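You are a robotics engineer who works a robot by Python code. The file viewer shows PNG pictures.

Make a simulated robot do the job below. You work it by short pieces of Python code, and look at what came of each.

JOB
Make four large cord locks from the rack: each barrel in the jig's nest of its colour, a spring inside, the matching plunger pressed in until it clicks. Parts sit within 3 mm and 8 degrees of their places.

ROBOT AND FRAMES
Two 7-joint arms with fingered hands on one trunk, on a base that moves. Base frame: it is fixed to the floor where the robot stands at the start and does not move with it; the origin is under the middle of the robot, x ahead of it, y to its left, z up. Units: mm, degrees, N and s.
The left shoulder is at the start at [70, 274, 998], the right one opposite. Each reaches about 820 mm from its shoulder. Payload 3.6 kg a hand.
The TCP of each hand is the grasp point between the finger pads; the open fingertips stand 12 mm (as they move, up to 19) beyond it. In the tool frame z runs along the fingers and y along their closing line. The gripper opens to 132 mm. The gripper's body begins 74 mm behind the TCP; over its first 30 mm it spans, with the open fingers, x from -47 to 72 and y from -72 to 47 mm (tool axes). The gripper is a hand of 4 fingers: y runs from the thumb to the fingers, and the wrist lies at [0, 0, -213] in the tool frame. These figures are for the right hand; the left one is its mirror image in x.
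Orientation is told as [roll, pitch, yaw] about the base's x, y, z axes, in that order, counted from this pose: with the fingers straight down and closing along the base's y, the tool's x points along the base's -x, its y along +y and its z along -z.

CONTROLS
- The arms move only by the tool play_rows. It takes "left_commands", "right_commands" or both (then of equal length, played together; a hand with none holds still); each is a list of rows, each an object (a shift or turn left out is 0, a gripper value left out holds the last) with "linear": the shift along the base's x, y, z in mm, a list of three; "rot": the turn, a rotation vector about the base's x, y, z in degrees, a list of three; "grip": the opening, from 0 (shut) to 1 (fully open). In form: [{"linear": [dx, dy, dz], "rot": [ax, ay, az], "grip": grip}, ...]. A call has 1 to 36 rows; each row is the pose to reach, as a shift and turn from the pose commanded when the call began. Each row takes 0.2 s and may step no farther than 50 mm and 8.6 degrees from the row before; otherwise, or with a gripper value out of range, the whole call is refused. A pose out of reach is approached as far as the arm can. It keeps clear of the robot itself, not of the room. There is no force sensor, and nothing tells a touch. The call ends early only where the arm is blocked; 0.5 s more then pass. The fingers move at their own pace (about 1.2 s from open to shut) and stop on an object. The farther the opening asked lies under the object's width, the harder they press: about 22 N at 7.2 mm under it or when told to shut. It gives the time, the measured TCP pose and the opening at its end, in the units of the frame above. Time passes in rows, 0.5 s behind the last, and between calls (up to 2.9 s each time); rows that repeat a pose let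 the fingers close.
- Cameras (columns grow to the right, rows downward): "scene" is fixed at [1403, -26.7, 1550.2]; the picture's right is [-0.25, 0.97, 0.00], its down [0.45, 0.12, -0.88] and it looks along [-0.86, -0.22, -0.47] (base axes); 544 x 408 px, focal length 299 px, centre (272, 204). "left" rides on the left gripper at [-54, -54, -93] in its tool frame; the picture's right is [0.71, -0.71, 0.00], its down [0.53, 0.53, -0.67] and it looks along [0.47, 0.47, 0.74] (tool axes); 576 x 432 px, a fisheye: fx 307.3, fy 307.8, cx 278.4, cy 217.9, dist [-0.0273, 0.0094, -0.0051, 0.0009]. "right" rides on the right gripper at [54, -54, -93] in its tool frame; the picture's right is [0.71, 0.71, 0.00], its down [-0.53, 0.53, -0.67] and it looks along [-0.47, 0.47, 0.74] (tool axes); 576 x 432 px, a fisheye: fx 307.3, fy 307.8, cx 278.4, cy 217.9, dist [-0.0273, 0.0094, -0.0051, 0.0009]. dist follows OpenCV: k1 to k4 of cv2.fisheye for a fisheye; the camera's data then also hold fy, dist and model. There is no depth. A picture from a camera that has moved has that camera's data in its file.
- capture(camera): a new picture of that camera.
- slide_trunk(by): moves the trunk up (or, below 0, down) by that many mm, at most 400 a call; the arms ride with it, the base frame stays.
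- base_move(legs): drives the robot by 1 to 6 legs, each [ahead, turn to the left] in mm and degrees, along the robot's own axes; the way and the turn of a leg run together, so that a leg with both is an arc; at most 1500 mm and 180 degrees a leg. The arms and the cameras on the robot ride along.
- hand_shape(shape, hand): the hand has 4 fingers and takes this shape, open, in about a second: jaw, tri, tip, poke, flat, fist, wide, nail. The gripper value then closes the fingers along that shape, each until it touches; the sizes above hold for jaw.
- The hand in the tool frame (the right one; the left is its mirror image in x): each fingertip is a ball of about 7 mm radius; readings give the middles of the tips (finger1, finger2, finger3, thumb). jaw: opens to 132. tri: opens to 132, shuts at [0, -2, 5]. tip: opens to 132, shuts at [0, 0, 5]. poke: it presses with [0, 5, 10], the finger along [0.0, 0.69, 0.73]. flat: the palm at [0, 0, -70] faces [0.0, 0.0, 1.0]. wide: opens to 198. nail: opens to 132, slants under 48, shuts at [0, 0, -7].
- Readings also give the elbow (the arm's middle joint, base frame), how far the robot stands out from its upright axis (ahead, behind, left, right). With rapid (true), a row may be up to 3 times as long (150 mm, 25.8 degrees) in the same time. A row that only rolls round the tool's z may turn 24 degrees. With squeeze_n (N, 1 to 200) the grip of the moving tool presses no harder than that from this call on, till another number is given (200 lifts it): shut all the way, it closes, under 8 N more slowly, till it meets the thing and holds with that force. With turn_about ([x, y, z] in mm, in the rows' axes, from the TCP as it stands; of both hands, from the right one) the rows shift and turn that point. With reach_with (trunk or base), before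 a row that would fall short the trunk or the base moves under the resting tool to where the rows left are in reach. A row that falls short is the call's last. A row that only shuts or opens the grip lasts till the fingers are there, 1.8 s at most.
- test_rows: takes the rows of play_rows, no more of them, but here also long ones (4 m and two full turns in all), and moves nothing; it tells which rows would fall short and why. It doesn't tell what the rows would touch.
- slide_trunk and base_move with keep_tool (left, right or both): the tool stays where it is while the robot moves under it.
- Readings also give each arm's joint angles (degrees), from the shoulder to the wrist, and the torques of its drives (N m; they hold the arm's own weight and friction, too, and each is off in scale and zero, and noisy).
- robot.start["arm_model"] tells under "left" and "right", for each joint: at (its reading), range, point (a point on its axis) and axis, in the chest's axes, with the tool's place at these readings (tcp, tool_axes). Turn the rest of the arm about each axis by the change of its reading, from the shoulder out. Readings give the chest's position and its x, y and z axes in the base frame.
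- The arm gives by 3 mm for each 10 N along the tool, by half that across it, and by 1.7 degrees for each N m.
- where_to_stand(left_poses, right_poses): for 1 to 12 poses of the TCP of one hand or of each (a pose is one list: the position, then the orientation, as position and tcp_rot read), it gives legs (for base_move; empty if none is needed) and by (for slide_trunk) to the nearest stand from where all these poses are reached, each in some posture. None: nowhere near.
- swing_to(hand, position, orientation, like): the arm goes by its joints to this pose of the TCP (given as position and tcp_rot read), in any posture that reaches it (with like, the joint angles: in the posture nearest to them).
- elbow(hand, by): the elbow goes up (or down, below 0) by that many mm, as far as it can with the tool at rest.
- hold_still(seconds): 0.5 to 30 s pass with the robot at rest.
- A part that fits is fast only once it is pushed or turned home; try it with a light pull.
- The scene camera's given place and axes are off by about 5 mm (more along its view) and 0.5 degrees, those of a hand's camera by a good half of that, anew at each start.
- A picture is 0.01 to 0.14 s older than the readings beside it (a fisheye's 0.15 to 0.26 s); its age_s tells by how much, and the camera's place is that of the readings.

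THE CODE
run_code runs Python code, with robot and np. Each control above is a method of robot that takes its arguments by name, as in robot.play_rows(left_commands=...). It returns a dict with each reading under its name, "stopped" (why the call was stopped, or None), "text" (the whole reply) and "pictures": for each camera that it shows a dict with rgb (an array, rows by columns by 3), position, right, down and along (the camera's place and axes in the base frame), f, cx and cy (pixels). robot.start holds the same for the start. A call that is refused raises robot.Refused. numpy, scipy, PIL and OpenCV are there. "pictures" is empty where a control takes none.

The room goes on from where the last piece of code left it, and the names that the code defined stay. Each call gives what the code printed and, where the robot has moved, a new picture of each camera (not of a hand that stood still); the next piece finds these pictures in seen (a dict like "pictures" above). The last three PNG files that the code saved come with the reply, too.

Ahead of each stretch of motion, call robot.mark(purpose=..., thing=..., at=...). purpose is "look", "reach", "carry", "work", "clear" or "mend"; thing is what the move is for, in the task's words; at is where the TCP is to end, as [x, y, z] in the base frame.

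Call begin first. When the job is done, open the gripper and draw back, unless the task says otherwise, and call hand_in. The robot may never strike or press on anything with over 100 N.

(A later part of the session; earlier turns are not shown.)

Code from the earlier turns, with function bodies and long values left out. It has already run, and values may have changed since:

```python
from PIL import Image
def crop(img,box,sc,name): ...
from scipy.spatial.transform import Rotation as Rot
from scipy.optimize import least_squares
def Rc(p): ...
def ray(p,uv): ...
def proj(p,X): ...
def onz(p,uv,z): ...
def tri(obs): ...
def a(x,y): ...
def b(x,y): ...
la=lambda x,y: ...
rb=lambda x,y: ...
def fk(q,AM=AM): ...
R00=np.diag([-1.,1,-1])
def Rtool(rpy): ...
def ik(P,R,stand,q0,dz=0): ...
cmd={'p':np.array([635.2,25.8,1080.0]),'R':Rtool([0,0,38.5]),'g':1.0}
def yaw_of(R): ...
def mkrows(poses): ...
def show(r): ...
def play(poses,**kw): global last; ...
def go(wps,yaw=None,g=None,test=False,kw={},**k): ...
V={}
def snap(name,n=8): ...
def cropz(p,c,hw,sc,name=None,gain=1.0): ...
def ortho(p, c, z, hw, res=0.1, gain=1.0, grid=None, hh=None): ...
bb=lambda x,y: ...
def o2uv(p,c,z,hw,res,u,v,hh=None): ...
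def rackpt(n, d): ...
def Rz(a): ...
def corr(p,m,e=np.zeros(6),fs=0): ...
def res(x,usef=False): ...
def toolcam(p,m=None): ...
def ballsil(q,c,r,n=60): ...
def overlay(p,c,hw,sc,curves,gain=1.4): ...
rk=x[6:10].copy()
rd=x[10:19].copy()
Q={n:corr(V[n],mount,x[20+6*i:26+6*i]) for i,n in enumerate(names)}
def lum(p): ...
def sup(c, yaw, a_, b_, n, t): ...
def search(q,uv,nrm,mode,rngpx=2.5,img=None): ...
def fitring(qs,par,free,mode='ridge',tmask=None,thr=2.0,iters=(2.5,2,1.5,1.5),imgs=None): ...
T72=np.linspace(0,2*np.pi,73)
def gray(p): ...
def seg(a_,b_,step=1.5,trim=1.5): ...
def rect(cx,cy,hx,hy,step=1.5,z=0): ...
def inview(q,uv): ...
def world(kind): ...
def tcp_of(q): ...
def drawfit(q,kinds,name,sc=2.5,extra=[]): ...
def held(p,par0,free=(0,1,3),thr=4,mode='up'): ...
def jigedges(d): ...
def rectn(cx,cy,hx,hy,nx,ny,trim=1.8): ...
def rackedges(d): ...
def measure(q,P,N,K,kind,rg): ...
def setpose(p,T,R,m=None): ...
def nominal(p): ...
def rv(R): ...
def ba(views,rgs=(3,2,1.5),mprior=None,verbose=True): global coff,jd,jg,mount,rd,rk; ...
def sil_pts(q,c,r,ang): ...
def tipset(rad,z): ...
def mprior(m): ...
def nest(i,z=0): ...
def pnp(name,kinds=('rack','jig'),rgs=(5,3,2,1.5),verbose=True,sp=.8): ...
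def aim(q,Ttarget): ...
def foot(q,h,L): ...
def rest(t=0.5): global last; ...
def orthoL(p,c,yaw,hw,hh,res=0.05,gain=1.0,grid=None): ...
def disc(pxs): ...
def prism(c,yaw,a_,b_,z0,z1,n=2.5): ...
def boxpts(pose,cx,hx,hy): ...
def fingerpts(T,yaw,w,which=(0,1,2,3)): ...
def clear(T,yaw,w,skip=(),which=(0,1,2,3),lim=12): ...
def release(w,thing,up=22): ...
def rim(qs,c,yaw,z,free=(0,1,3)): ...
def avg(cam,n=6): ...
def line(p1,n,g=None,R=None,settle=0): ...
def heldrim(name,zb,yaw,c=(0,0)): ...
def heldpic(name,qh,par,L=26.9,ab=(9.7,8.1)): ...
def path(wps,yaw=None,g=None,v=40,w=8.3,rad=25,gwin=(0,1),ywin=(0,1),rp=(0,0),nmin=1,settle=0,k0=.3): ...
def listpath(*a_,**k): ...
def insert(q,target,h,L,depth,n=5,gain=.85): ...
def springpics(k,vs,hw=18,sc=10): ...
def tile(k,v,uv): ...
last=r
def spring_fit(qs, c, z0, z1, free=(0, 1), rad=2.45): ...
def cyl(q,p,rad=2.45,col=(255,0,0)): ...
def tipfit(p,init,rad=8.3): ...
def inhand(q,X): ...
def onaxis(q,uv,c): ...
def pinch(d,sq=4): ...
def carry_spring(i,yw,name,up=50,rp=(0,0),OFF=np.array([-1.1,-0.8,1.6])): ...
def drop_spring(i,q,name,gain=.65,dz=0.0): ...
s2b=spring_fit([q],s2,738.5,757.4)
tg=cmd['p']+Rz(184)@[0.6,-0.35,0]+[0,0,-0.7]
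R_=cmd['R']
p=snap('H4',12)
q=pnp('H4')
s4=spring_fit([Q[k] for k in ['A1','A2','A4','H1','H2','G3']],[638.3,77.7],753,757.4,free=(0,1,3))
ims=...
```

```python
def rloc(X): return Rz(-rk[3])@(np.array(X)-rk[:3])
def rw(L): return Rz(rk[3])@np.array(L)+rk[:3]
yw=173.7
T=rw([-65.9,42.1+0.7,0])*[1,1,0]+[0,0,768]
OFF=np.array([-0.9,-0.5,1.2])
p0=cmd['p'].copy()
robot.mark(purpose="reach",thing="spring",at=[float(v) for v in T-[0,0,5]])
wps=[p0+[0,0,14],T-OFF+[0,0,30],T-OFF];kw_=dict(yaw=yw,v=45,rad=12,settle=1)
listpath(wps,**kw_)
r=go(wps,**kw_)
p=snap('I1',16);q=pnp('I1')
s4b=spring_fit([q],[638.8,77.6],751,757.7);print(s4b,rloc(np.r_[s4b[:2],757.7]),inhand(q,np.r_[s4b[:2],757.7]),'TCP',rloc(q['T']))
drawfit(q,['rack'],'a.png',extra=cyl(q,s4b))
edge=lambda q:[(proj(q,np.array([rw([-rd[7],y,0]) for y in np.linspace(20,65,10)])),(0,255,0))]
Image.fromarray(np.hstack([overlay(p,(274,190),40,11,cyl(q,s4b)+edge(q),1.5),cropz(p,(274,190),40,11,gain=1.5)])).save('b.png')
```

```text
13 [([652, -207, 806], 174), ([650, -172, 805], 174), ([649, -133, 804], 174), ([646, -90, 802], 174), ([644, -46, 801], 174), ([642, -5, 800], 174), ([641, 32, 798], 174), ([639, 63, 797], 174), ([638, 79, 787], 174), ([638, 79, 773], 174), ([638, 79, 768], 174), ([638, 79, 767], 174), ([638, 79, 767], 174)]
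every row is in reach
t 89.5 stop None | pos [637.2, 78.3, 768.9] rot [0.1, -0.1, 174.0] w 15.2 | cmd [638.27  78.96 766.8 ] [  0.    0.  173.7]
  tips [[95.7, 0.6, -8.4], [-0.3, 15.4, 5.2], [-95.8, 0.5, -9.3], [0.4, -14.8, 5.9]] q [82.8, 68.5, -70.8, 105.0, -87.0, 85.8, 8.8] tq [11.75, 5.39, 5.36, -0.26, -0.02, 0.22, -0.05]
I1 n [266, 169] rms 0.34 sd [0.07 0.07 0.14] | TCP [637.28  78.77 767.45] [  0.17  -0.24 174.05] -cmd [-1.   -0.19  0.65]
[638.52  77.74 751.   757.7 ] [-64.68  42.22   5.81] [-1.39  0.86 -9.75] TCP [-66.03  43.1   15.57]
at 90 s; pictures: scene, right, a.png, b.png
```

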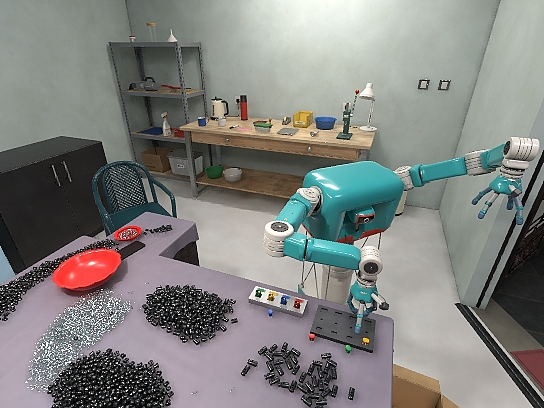

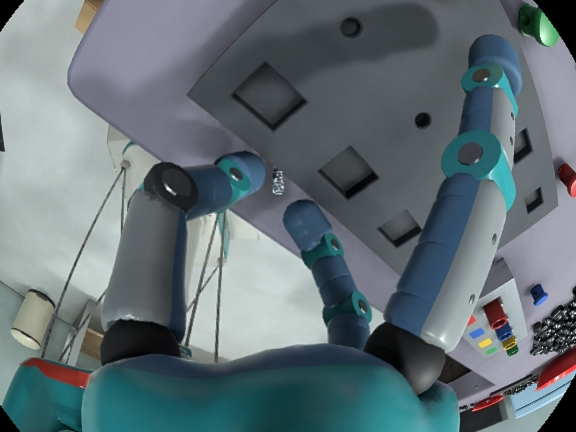

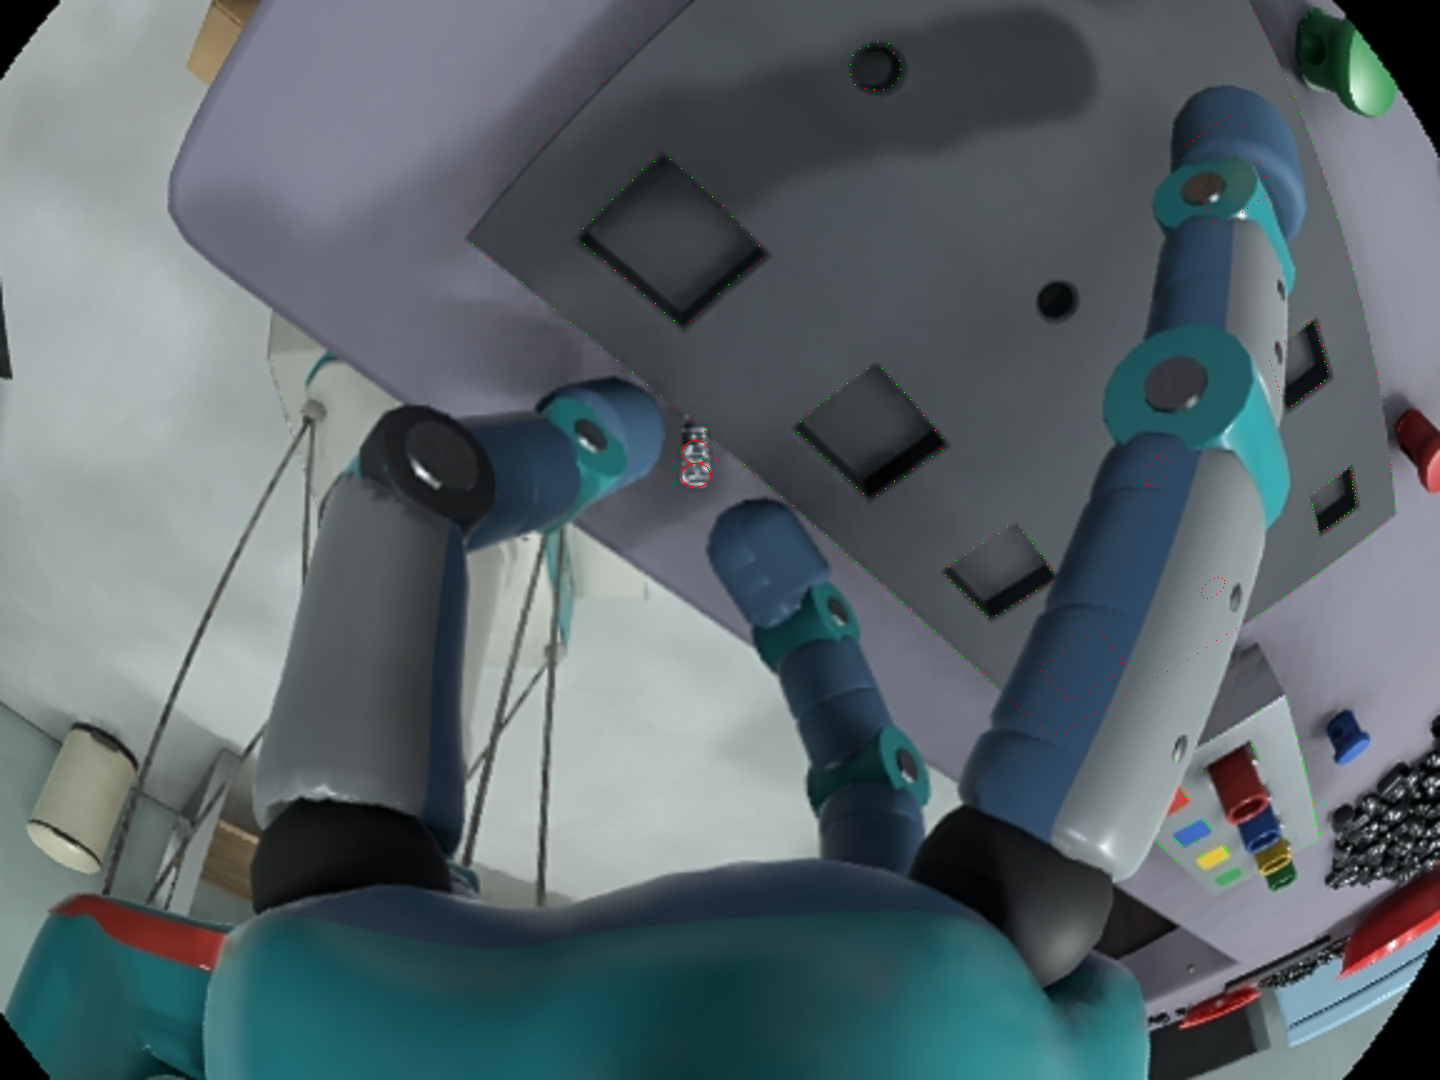

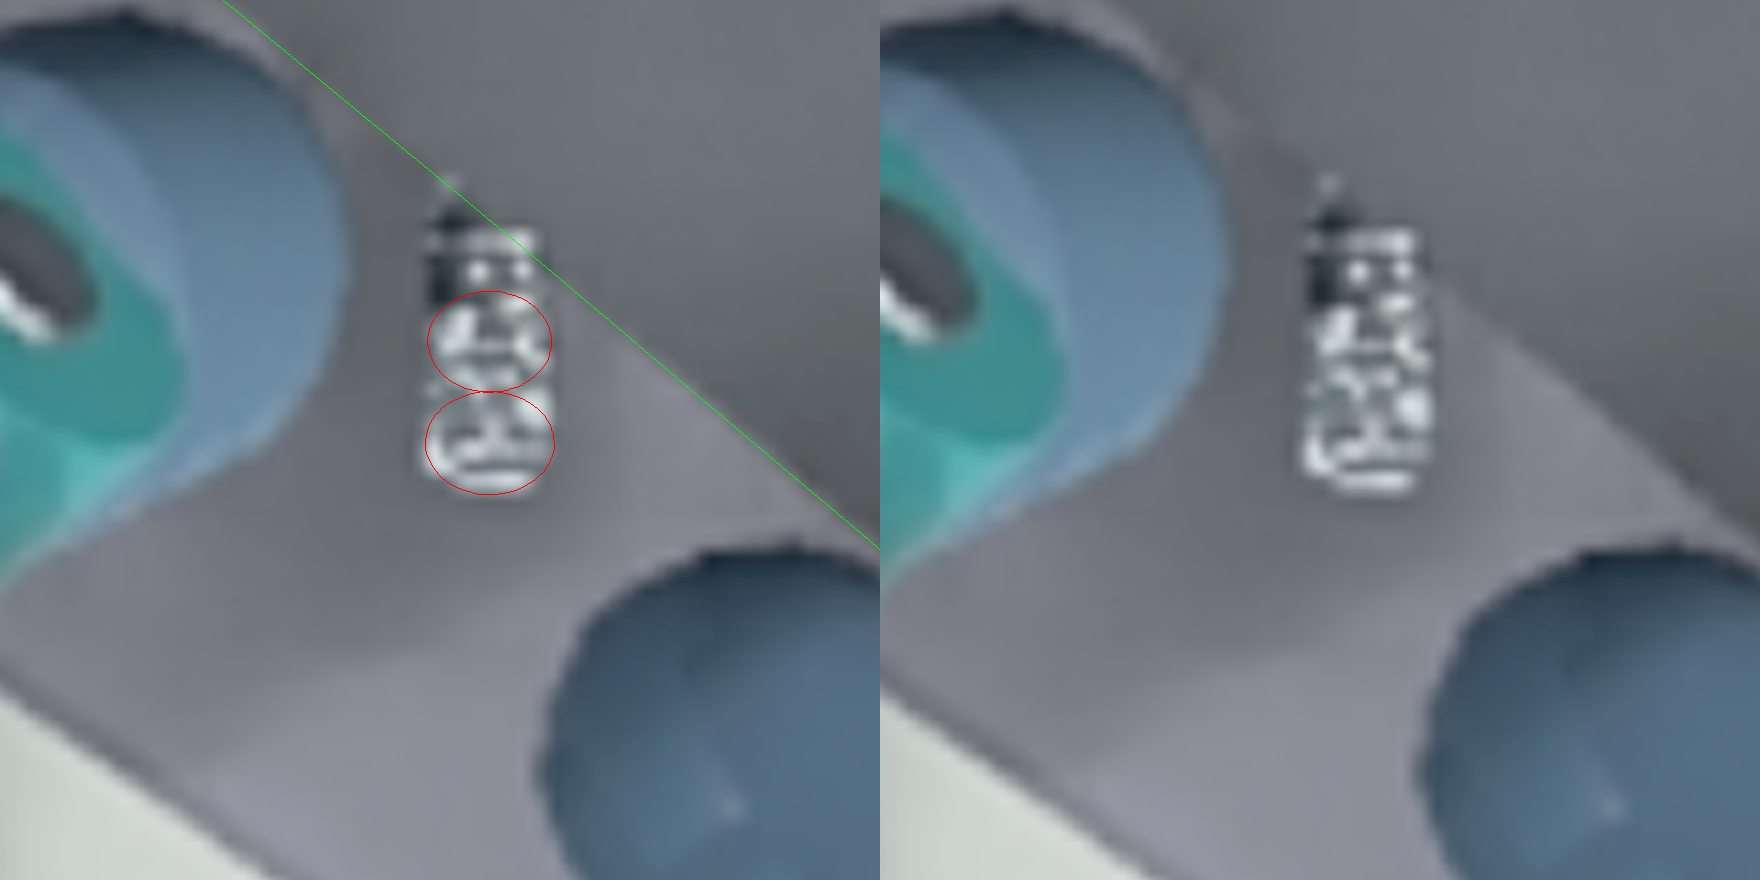

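```python
r=play(line(cmd['p']+[0.1,0,-4.3],3,settle=1))
p=snap('I2',12);q=pnp('I2')
s4c=spring_fit([q],s4b,751,757.7);print(s4c,rloc(np.r_[s4c[:2],757.7]),inhand(q,np.r_[s4c[:2],757.7]),'TCP',rloc(q['T']))
Image.fromarray(np.hstack([cropz(V['I1'],(274,190),44,10,gain=1.7),cropz(p,(274,190),44,10,gain=1.7)])).save('b.png')
```

```text
t 90.7 stop None | pos [637.4, 79.4, 764.7] rot [0.2, -0.2, 174.0] w 15.2 | cmd [638.37  78.96 762.5 ] [  0.    0.  173.7]
  tips [[95.7, 0.6, -8.4], [-0.3, 15.4, 5.2], [-95.8, 0.5, -9.3], [0.4, -14.8, 5.9]] q [82.3, 68.4, -70.9, 105.0, -87.3, 85.5, 8.8] tq [12.91, 5.01, 5.54, 0.08, 0.02, 0.25, 0.04]
I2 n [256, 160] rms 0.34 sd [0.06 0.07 0.14] | TCP [637.92  78.23 763.23] [  0.21  -0.26 174.06] -cmd [-0.46 -0.73  0.73]
[639.08  77.88 751.   757.7 ] [-64.15  42.41   5.81] [-1.21  0.2  -5.52] TCP [-65.34  42.63  11.34]
at 91 s; pictures: scene, right, b.png
```

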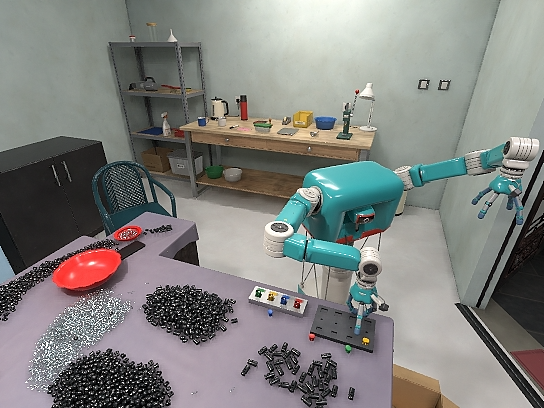

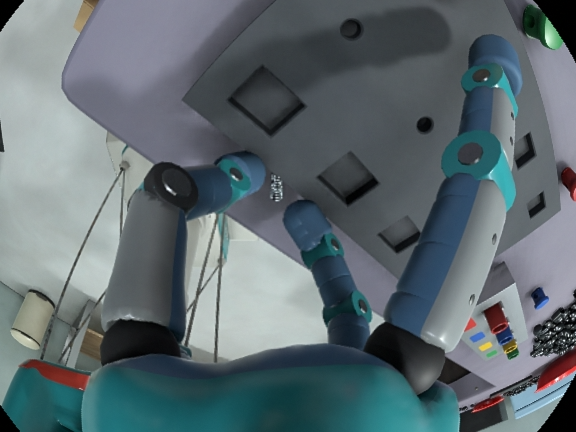

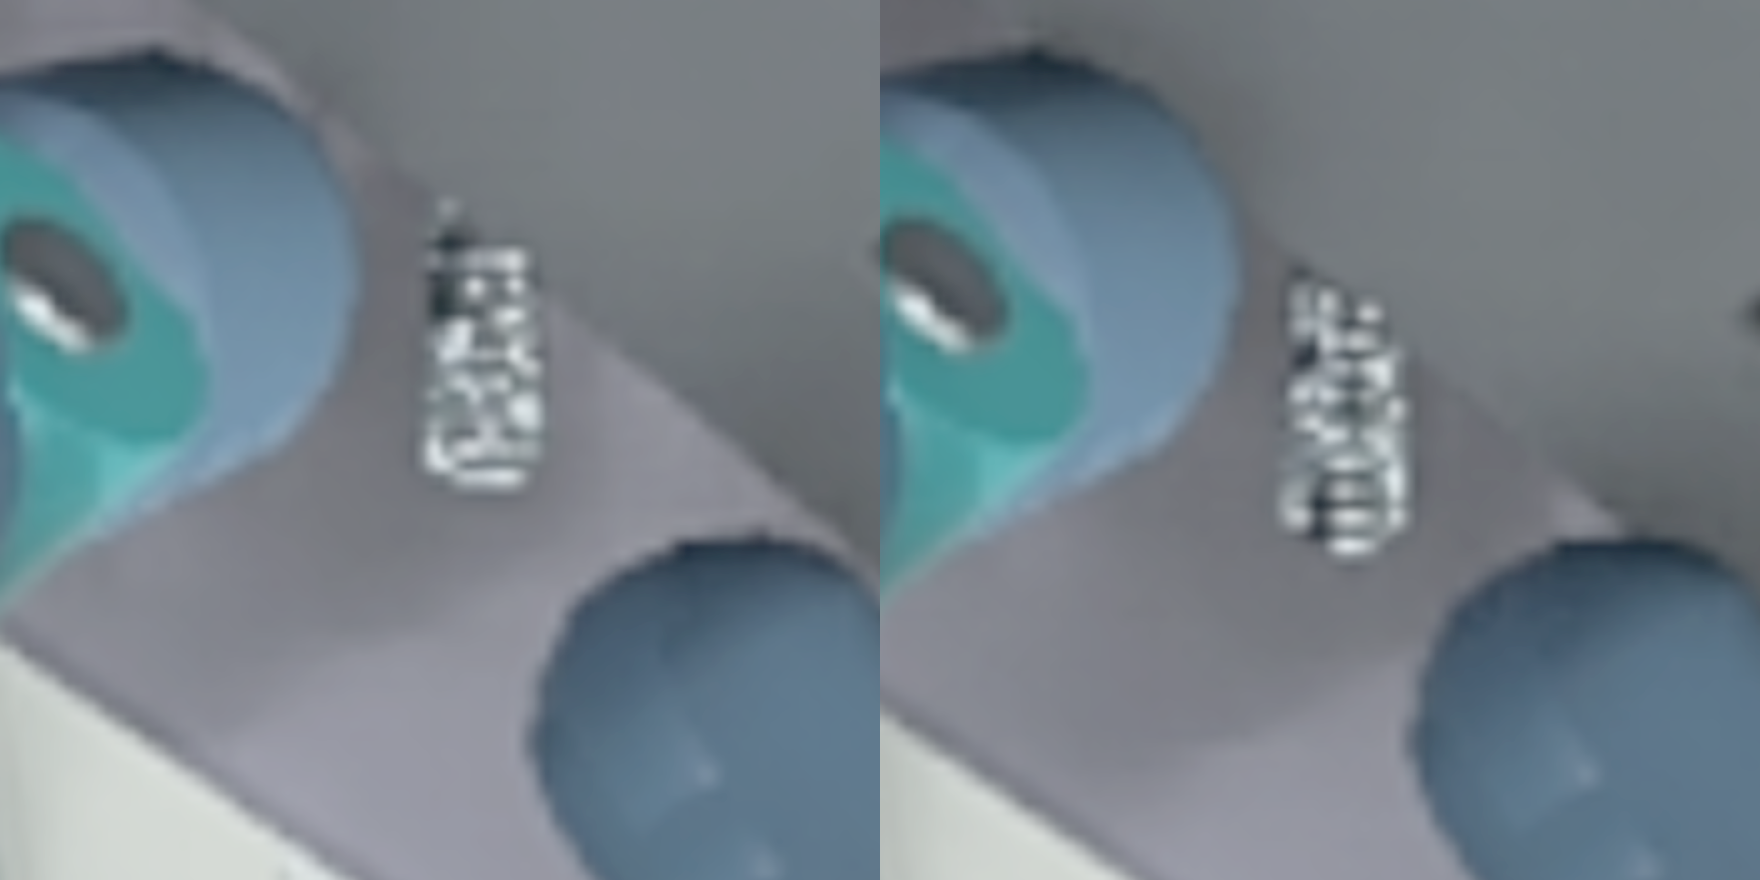

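```python
tg=cmd['p']+[-0.35,0.2,-0.2]
R_=cmd['R']
r=play([(tg,R_,None),(tg,R_,0.0),(tg,R_,0.0),(tg+[0,0,2],R_,0.0),(tg+[0,0,7],R_,0.0),(tg+[0,0,14],R_,0.0)],squeeze_n=4)
p=snap('I3',12);q=pnp('I3')
Image.fromarray(np.hstack([overlay(p,(274,180),45,10,cyl(q,s4b),1.7),cropz(V['H2'],(274,180),45,10,gain=1.7)])).save('b.png')
```

```text
t 93.0 stop None | pos [636.4, 78.3, 778.7] rot [0.1, -0.2, 173.6] w 0.2 | cmd [638.02  79.16 776.3 ] [  0.    0.  173.7]
  tips [[86.5, -0.5, -1.4], [0.2, 3.8, 4.4], [-87.6, 0.0, -2.5], [0.3, -3.0, 5.3]] q [83.5, 68.9, -70.1, 105.1, -86.0, 86.9, 9.2] tq [12.5, 5.25, 4.86, -0.77, 0.0, 0.22, 0.0]
I3 n [294, 207] rms 0.33 sd [0.07 0.07 0.14] | TCP [637.35  78.81 776.83] [  0.14  -0.31 173.58] -cmd [-0.67 -0.34  0.53]
at 93 s; pictures: scene, right, b.png
```

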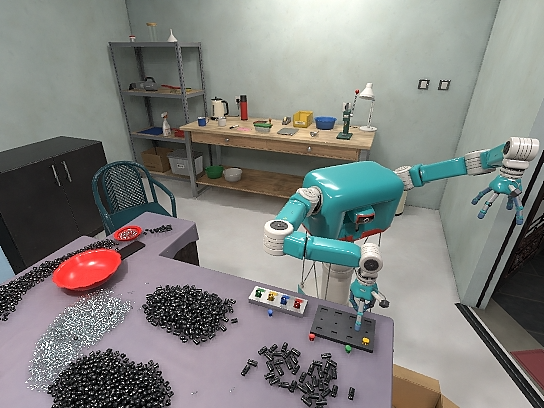

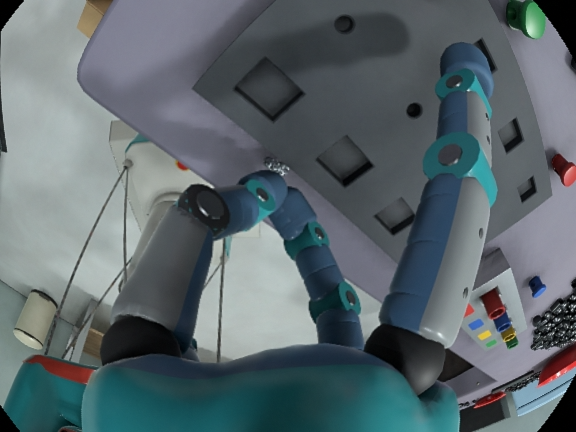

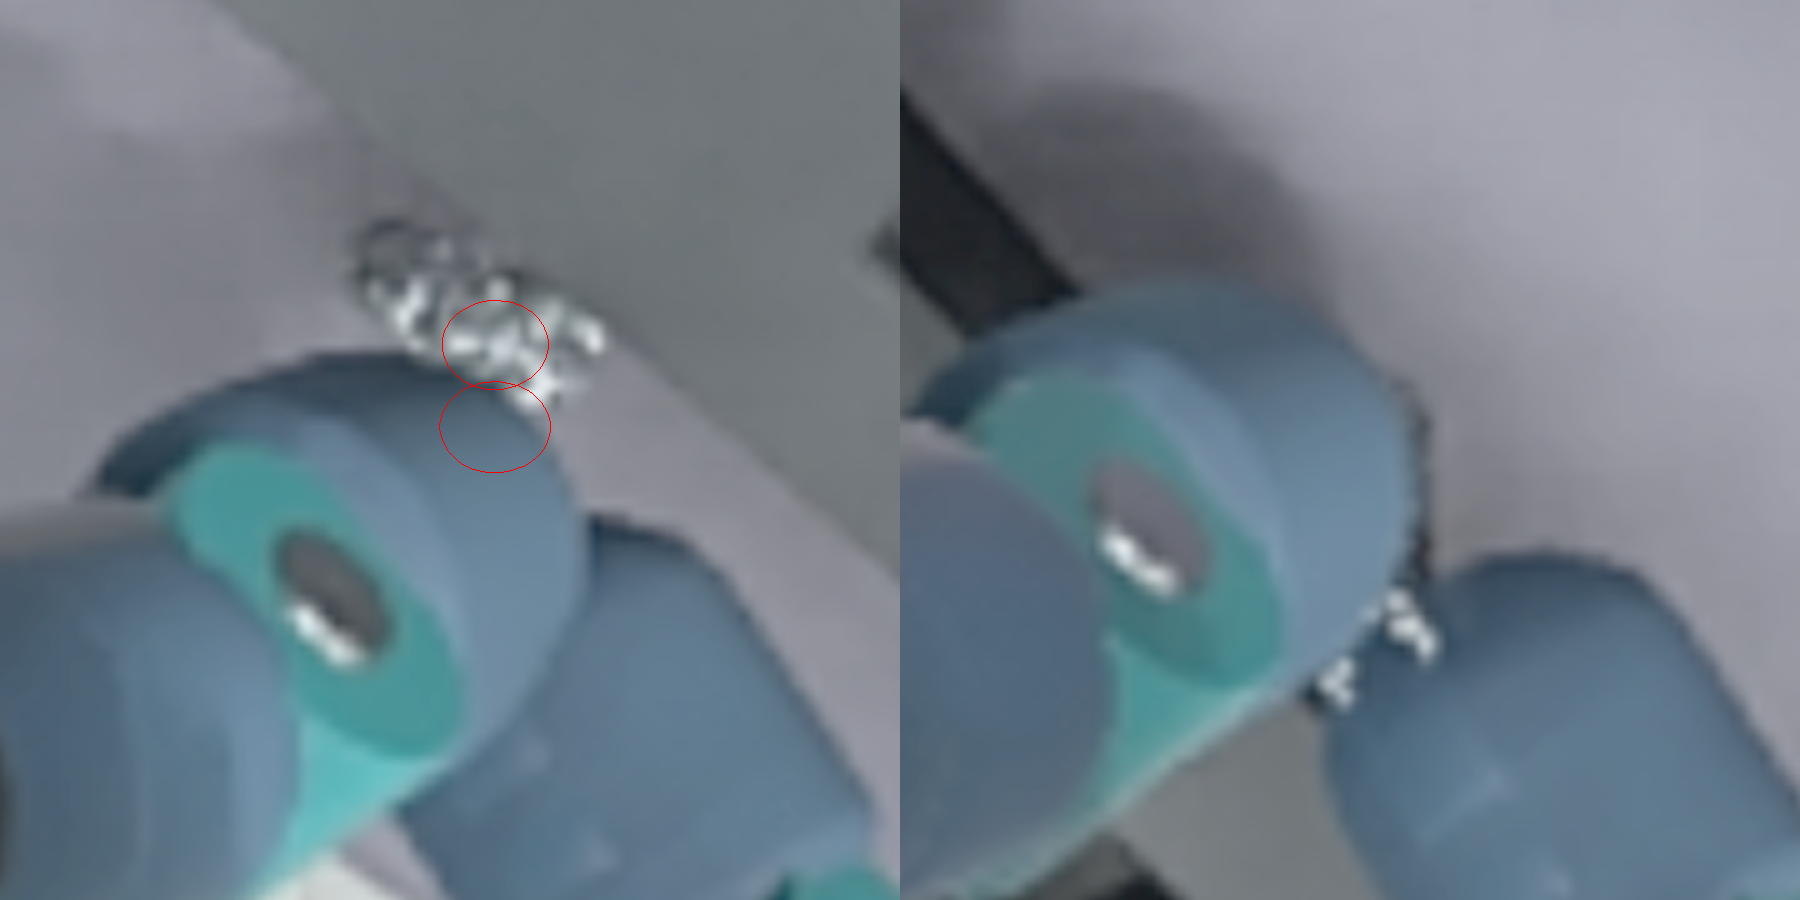

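```python
robot.mark(purpose="mend",thing="spring",at=[637,79,777])
rest(1.5)
p=snap('I4',16);q=pnp('I4')
sc_=avg('scene',3)
Image.fromarray(np.hstack([overlay(p,(274,175),60,8,edge(q),1.7)])).save('b.png')
crop(sc_['rgb'],(330,295,400,345),14,'a.png')
```

```text
t 94.5 stop None | pos [636.5, 78.4, 778.6] rot [0.0, -0.2, 173.6] w 0.2 | cmd [638.02  79.16 776.3 ] [  0.    0.  173.7]
  tips [[82.7, -0.5, 0.0], [0.2, 3.8, 4.4], [-84.0, 0.7, -0.9], [0.3, -3.0, 5.3]] q [83.5, 68.9, -70.1, 105.1, -86.0, 86.9, 9.2] tq [12.32, 4.99, 5.06, -0.29, 0.0, 0.23, 0.03]
I4 n [301, 215] rms 0.37 sd [0.07 0.06 0.14] | TCP [637.56  78.4  777.9 ] [  0.12  -0.27 173.56] -cmd [-0.46 -0.75  1.6 ]
at 94 s; pictures: scene, b.png, a.png
```

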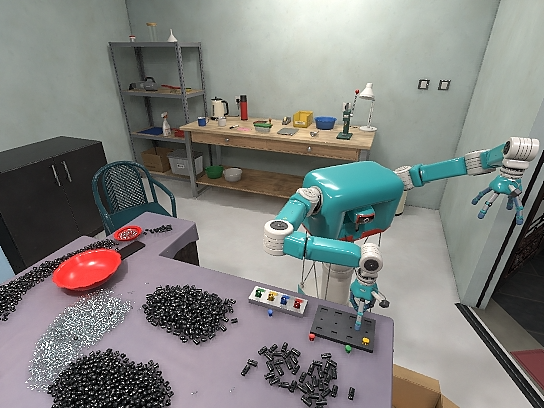

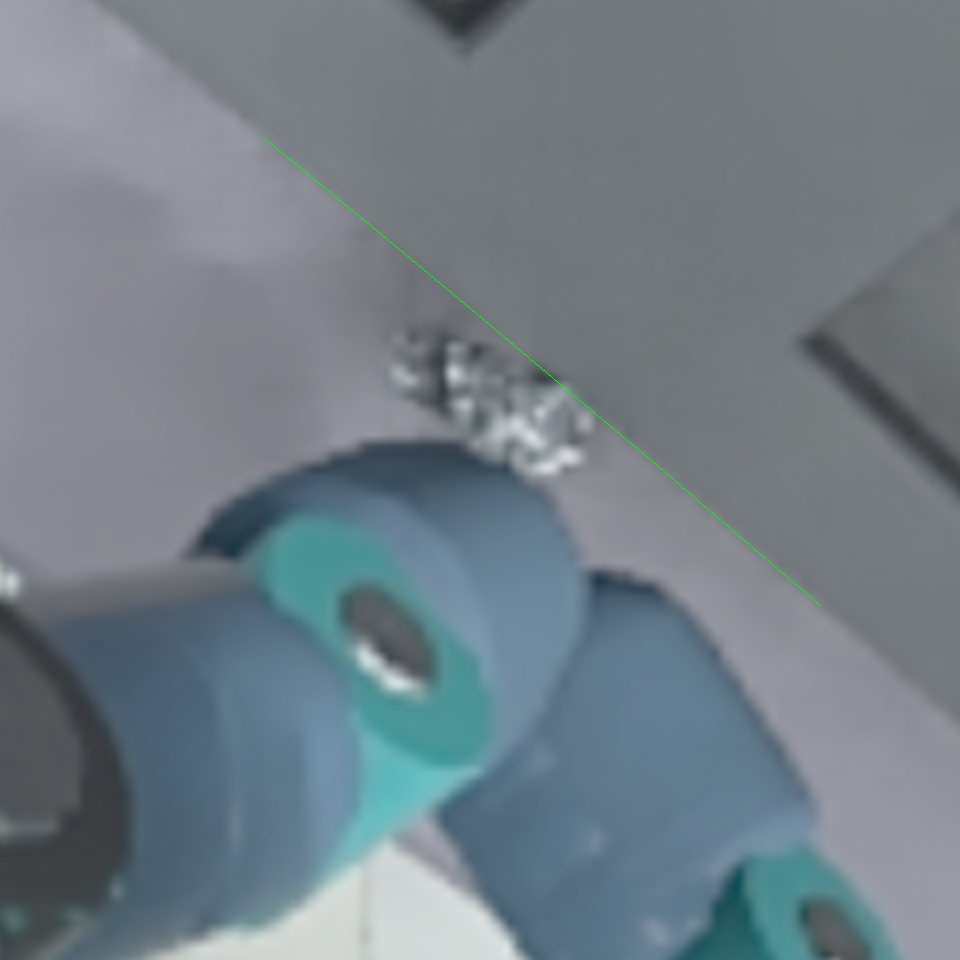

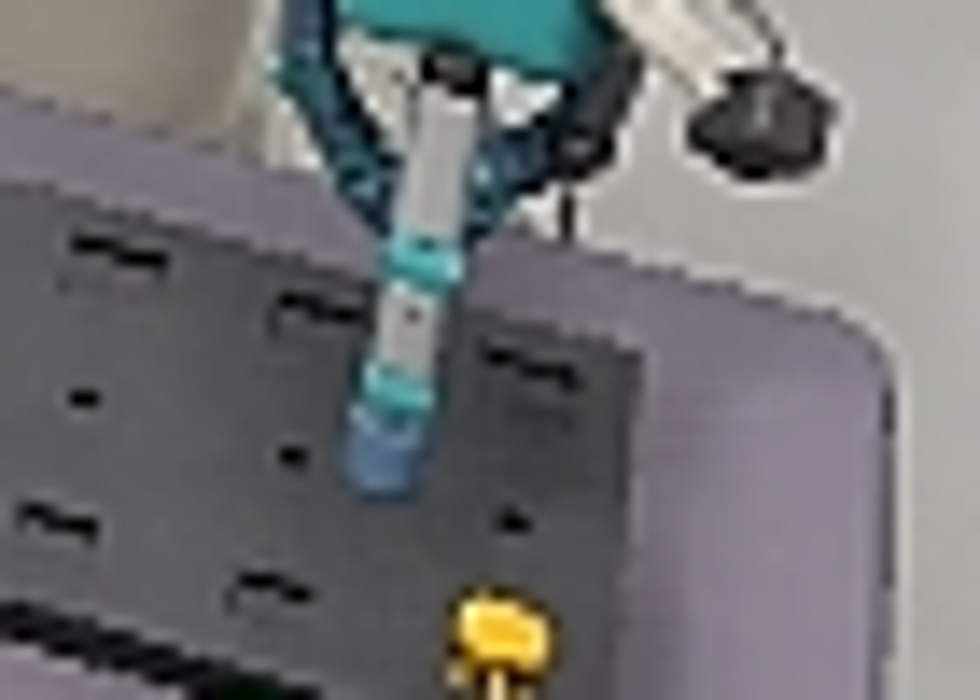

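```python
from scipy.optimize import brentq
def lean(q,uvA,uvB,zA=740.6,L=18.6):
    A=onz(q,uvA,zA);f=lambda z:np.linalg.norm(onz(q,uvB,z)-A)-L
    zs=np.linspace(725,770,200);v=[f(z) for z in zs];sol=[brentq(f,zs[i],zs[i+1]) for i in range(199) if v[i]*v[i+1]<0]
    return A,[onz(q,uvB,z) for z in sol]
for n,uA,uB in [('I4',(214+420/8-.5,115+358/8-.5),(214+548/8-.5,115+425/8-.5)),('I3',(229+400/10-.5,135+262/10-.5),(229+555/10-.5,135+355/10-.5))]:
    A,Bs=lean(Q[n],uA,uB);print(n,'A',rloc(A),[rloc(B) for B in Bs])
p=snap('I4',30);q=pnp('I4')
Image.fromarray(np.hstack([cropz(p,(274,164),22,20,gain=1.2),cropz(V['I3'],(276,166),22,20,gain=1.2)])).save('b.png')
```

```text
I4 A [-69.74  44.98 -11.29] [array([-72.8 ,  30.59, -22.67]), array([-60.52,  43.24,   4.78])]
I3 A [-69.27  44.31 -11.29] [array([-72.77,  29.75, -22.31]), array([-60.46,  42.73,   5.02])]
I4 n [302, 216] rms 0.37 sd [0.08 0.07 0.14] | TCP [637.57  78.41 777.91] [  0.12  -0.26 173.55] -cmd [-0.46 -0.75  1.61]
at 94 s; pictures: b.png
```

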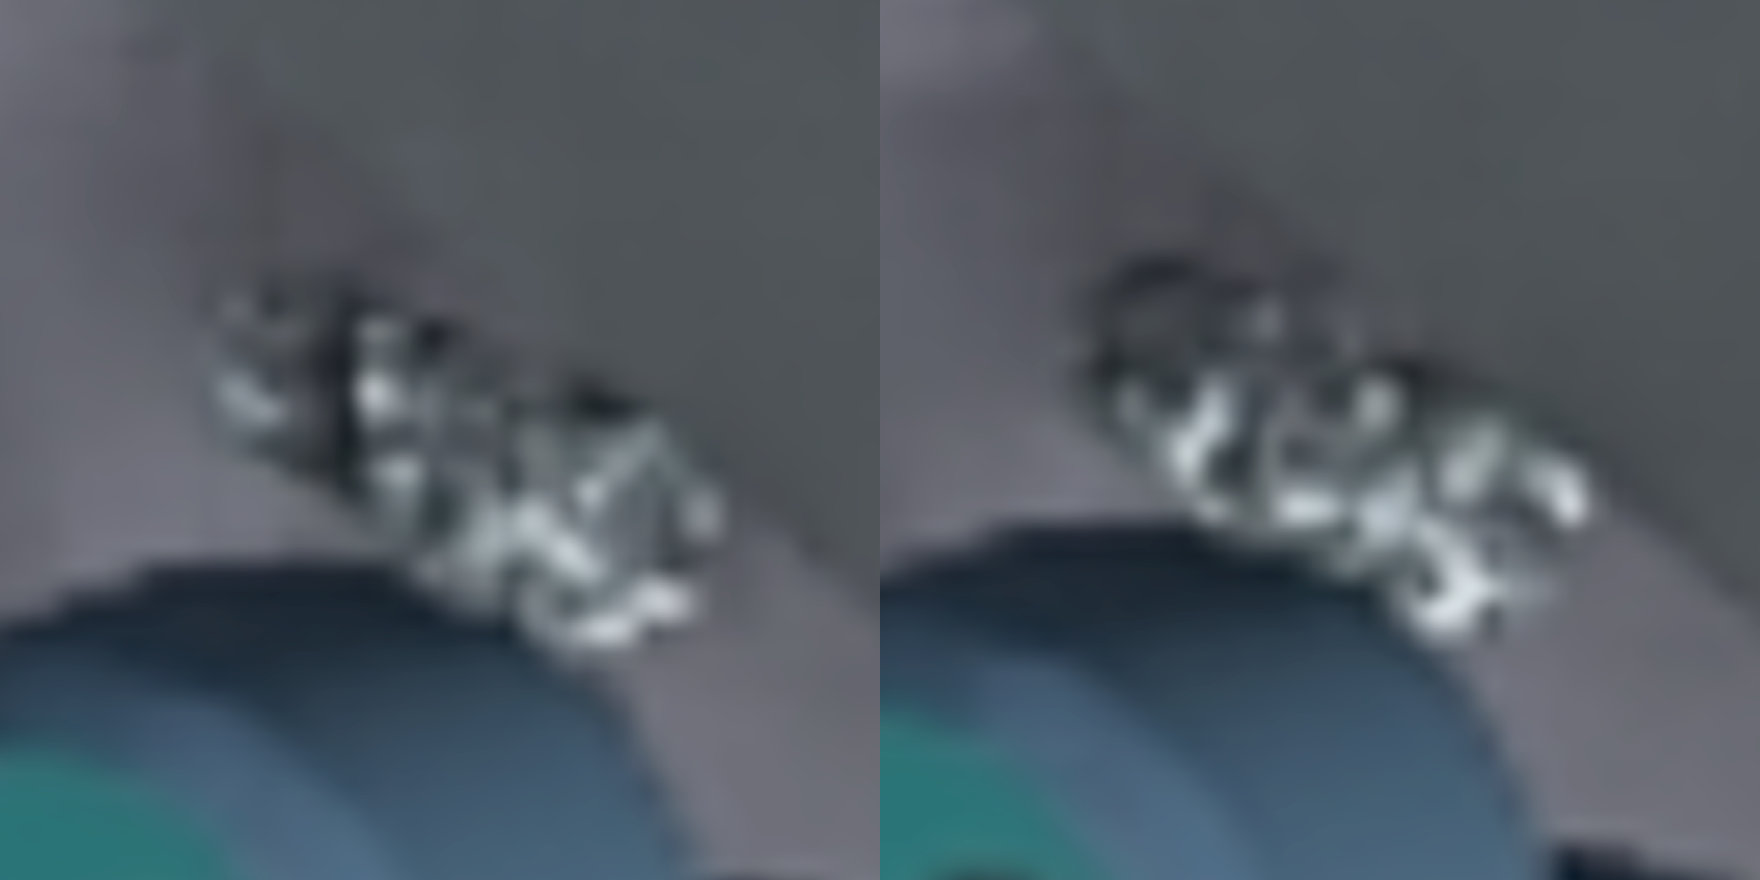

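```python
# table height from the foot of the rack's far side
for v in ['H1','H2','D1','E1','G3']:
    q_=Q[v];ys=np.linspace(55,90,15) if v[0]=='H' else np.linspace(-90,-70,10)
    zs=[]
    for y in ys:
        P=np.array([rw([rd[7],y,z]) for z in (-12.5,-13.5)]) if v!='G3' else np.array([rw([y+100,-rd[8],z]) for z in (-12.5,-13.5)])
        uv=proj(q_,P);nr=uv[1]-uv[0];sc=np.linalg.norm(nr);nr/=sc
        m,st=search(q_,uv[:1],nr[None],'up',2.5)
        if st[0]>5: zs.append(-12.5-((m[0]-uv[0])@nr)/sc)
    print(v,len(zs),np.median(zs) if zs else None,np.std(zs) if zs else None)
def leanpose(tilt,az,y,zt=-12.5,L=18.6,r_=2.45):
    t,a_=np.radians([tilt,az]);d=np.array([np.sin(t)*np.cos(a_),np.sin(t)*np.sin(a_),np.cos(t)])
    zA=zt+r_*np.sin(t);n=np.cross(d,[0,1,0]);n/=np.linalg.norm(n)
    if n[0]>0:n=-n
    xA=-rd[7]+(r_-n[2]*zA)/n[0]
    A=np.array([xA,y,zA]);return A,A+L*d
def cyl3(q,A,B,r_=2.45,col=(255,0,0)):
    d=(B-A)/np.linalg.norm(B-A);u=np.cross(d,[0,1,0.01]);u/=np.linalg.norm(u);w=np.cross(d,u)
    return [(proj(q,c+r_*(np.outer(np.cos(T72),u)+np.outer(np.sin(T72),w))),col) for c in (A,B)]
obs={'I4':((252+305/20-.5,142+365/20-.5),(252+615/20-.5,142+535/20-.5)),'I3':((254+(1175-880)/20-.5,144+345/20-.5),(254+(1490-880)/20-.5,144+530/20-.5))}
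def f(z,L=18.6):
    A,B=leanpose(*z,L=L);return np.concatenate([np.r_[proj(Q[n],rw(A))-a_,proj(Q[n],rw(B))-b_] for n,(a_,b_) in obs.items()])
r_=least_squares(f,[30,-10,45]);print(r_.x,r_.fun);A,B=leanpose(*r_.x);print(A,B)
Image.fromarray(np.hstack([overlay(Q[n],(274,164),22,20,cyl3(Q[n],rw(A),rw(B)),1.2) for n in obs])).save('b.png')
```

```text
H1 15 -13.542431441874056 0.3221995173411145
H2 15 -13.298520537870298 0.3504240049590348
D1 10 -13.110242019397877 0.15734391315178
E1 1 -12.970606383319234 0.0
G3 10 -13.077639576093055 0.16916561426629897
[ 30.02 -10.    44.47] [ 0.43 -0.26  0.79 -0.39 -0.2  -0.04  0.11 -0.68]
[-69.42  44.47 -11.27] [-60.26  42.85   4.83]
at 94 s; pictures: b.png
```

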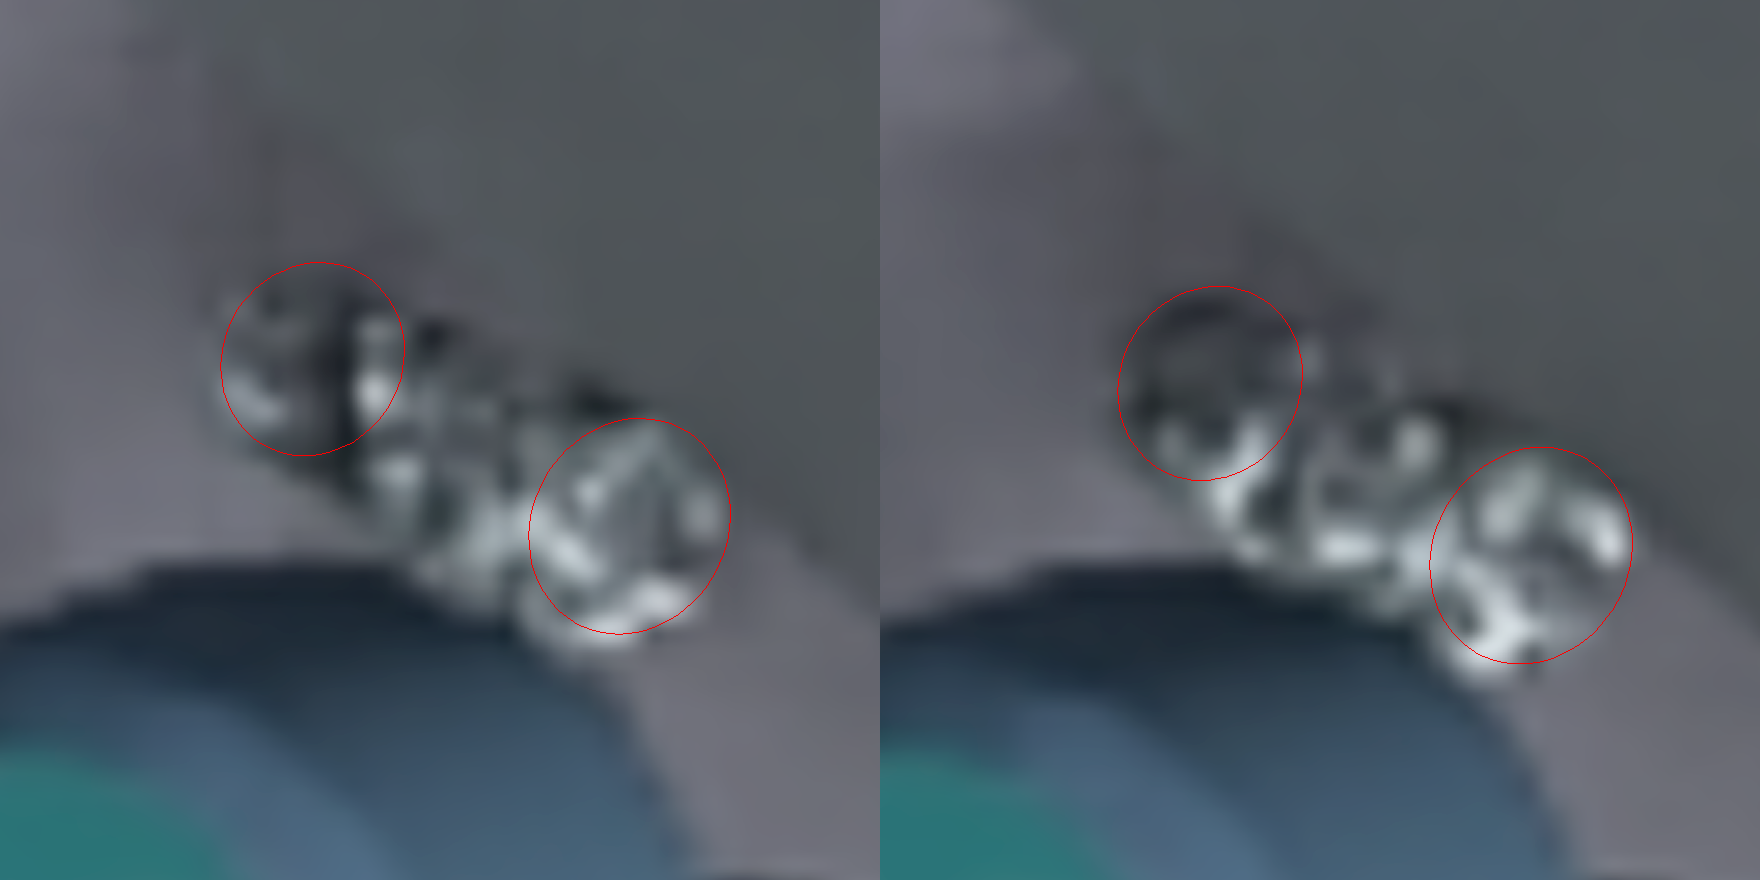

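```python
from scipy.spatial.transform import Slerp
PC=np.array([0.6,0.8,-7.2])   # pinch centre in the hand frame
def Rtilt(yaw,tilt): return Rz(yaw)@Rot.from_euler('y',tilt,degrees=True).as_matrix()@R00   # wrist leans toward the hand's +x
def pathR(wps,R1,ref=PC,g=None,v=30,w=8.3,rad=14,rwin=(0,1),gwin=(0,1),nmin=1,settle=0,k0=.1):
    rf=R00@ref;P=[cmd['p']+cmd['R']@rf]+[np.array(x,float) for x in wps];pts=[P[0]]
    for i in range(1,len(P)-1):
        a_,b_,c_=P[i-1],P[i],P[i+1];la_,lc=np.linalg.norm(b_-a_),np.linalg.norm(c_-b_)
        s_=b_+(a_-b_)/la_*min(rad,la_*.5);e_=b_+(c_-b_)/lc*min(rad,lc*.5)
        for t in np.linspace(0,1,12): pts.append((1-t)**2*s_+2*t*(1-t)*b_+t*t*e_)
    pts.append(P[-1]);pts=np.array(pts);L=np.r_[0,np.cumsum(np.linalg.norm(np.diff(pts,axis=0),axis=1))]
    sl=Slerp([0,1],Rot.from_matrix([cmd['R'],R1]));g0=cmd['g']
    for n in range(nmin,37-settle):
        t=np.arange(1,n+1)/n;sm=k0*(1-(1-t)**3)+(1-k0)*(t**3*(10-15*t+6*t*t)*.5+.5*(6*t*t-8*t**3+3*t**4));out=[]
        for ti,si in zip(t,sm):
            p=np.array([np.interp(si*L[-1],L,pts[:,k]) for k in range(3)])
            R=sl(np.clip((ti-rwin[0])/(rwin[1]-rwin[0]),0,1)).as_matrix()
            out.append((p-R@rf,R,None if g is None else (g if ti>=gwin[0] else g0)))
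        pp=np.array([cmd['p']]+[o[0] for o in out]);RR=[cmd['R']]+[o[1] for o in out]
        if np.linalg.norm(np.diff(pp,axis=0),axis=1).max()<=v and max(np.degrees(Rot.from_matrix(RR[i+1]@RR[i].T).magnitude()) for i in range(n))<=w: break
    return out+[out[-1]]*settle
def pinchpt(q): return q['T']+q['TR']@R00@PC
for yw,tl in [(173.7,32),(140,32),(40,32),(205,32)]:
    out=pathR([[637,78,800],nest(3,45),nest(3,25.7)],Rtilt(yw,tl),rwin=(.1,.8))
    print(yw,tl,len(out),robot.test_rows(right_commands=mkrows(out))['text'])
    qq,e=ik(out[-1][0],out[-1][1],(83.3,-0.2,38.4),np.array(last['right_joint angles']));print('   ik',qq,e)
print('table edge',[onz(Q['G4'],uv,738.8) for uv in [(230,248),(280,247),(330,246),(380,244)]])
```

```text
173.7 32 17 right hand would fall short: row 14 (row 14: joint 4 at its end (1 is at the shoulder); short by 4.0 mm and 1.0 degrees; another posture of the arm reaches the last pose; with reach_with the robot looks for a place from which the rows are in reach)
right fingertips at the last pose, as now bent (base frame): [[722.0, -187.0, 838.0], [655.0, -183.0, 790.0], [581.0, -171.0, 750.0], [655.0, -176.0, 790.0]]
   ik [   5.08  141.59  -26.75  144.   -123.04   40.36   31.21] 0.05387513126217304
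140 32 17 every row is in reach
right fingertips at the last pose, as now bent (base frame): [[708.0, -223.0, 838.0], [653.0, -182.0, 790.0], [599.0, -132.0, 750.0], [658.0, -177.0, 790.0]]
   ik [  41.41  103.89  -39.88  138.12 -109.94   95.71   41.42] 0.004164267544439239
40 32 24 every row is in reach
right fingertips at the last pose, as now bent (base frame): [[605.0, -224.0, 838.0], [654.0, -177.0, 790.0], [714.0, -133.0, 750.0], [659.0, -183.0, 790.0]]
   ik [ 83.38  93.9  -86.78  97.94 -68.5  104.02 108.32] 0.0016511215263763637
205 32 17 every row is in reach
right fingertips at the last pose, as now bent (base frame): [[716.0, -151.0, 838.0], [656.0, -183.0, 790.0], [587.0, -211.0, 750.0], [654.0, -177.0, 790.0]]
   ik [ -32.29   71.5    43.78  139.64 -114.91   77.09  -47.65] 0.004308383375954804
table edge [array([586.33, -83.64, 738.8 ]), array([ 581.17, -119.1 ,  738.8 ]), array([ 575.45, -154.28,  738.8 ]), array([ 569.89, -191.41,  738.8 ])]
at 94 s; pictures: scene
```

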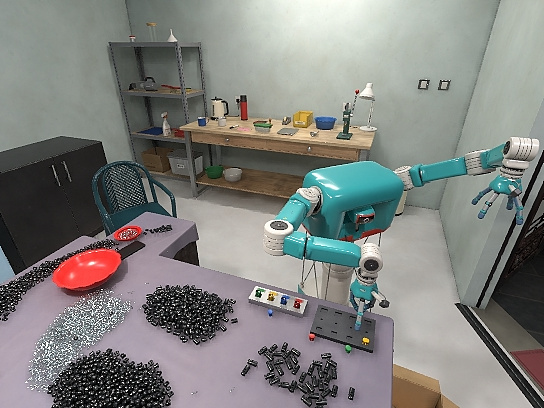

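```python
robot.mark(purpose="mend",thing="spring",at=[float(v) for v in rw([-68,44,2])])
R1=Rtilt(173.7,5);offq=np.array([-0.6,-0.6,1.0])
out=pathR([rw([-68.9,43.9,17.5])-offq,rw([-68.9,43.9,-4.3])-offq],R1,g=17/132,v=5,rad=2,rwin=(0,.3),settle=1,k0=0)
out=[(cmd['p'],cmd['R'],17/132)]+out
print([np.round(rloc(p+R@R00@PC+offq),1).tolist() for p,R,g in out])
r=play(out)
p=snap('I5',16);q=pnp('I5');print('pinch pt',rloc(pinchpt(q)))
Image.fromarray(np.hstack([overlay(p,(274,195),44,10,cyl3(q,rw(A),rw(B))+edge(q),1.7),cropz(p,(274,195),44,10,gain=1.7)])).save('b.png')
```

```text
[[-66.5, 42.1, 18.2], [-67.2, 42.6, 18.0], [-68.8, 43.8, 16.5], [-68.9, 43.9, 12.6], [-68.9, 43.9, 7.9], [-68.9, 43.9, 3.4], [-68.9, 43.9, -0.4], [-68.9, 43.9, -2.9], [-68.9, 43.9, -4.1], [-68.9, 43.9, -4.3], [-68.9, 43.9, -4.3]]
t 97.4 stop None | pos [633.7, 81.5, 756.8] rot [0.0, 4.6, 173.6] w 17.3 | cmd [635.17  81.27 753.81] [  0.    5.  173.7]
  tips [[95.8, 0.0, -10.2], [-0.6, 14.2, 4.3], [-92.1, 0.7, -6.1], [-0.5, -15.9, 6.4]] q [82.4, 67.6, -72.1, 108.8, -93.1, 85.2, 14.2] tq [12.06, 4.94, 5.21, 0.1, 0.0, 0.27, 0.01]
I5 n [251, 179] rms 0.37 sd [0.05 0.07 0.15] | TCP [633.42  81.25 755.77] [ -0.09   4.58 173.6 ] -cmd [-1.75 -0.03  1.96]
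pinch pt [-70.16  44.36  -3.34]
at 97 s; pictures: scene, right, b.png
```

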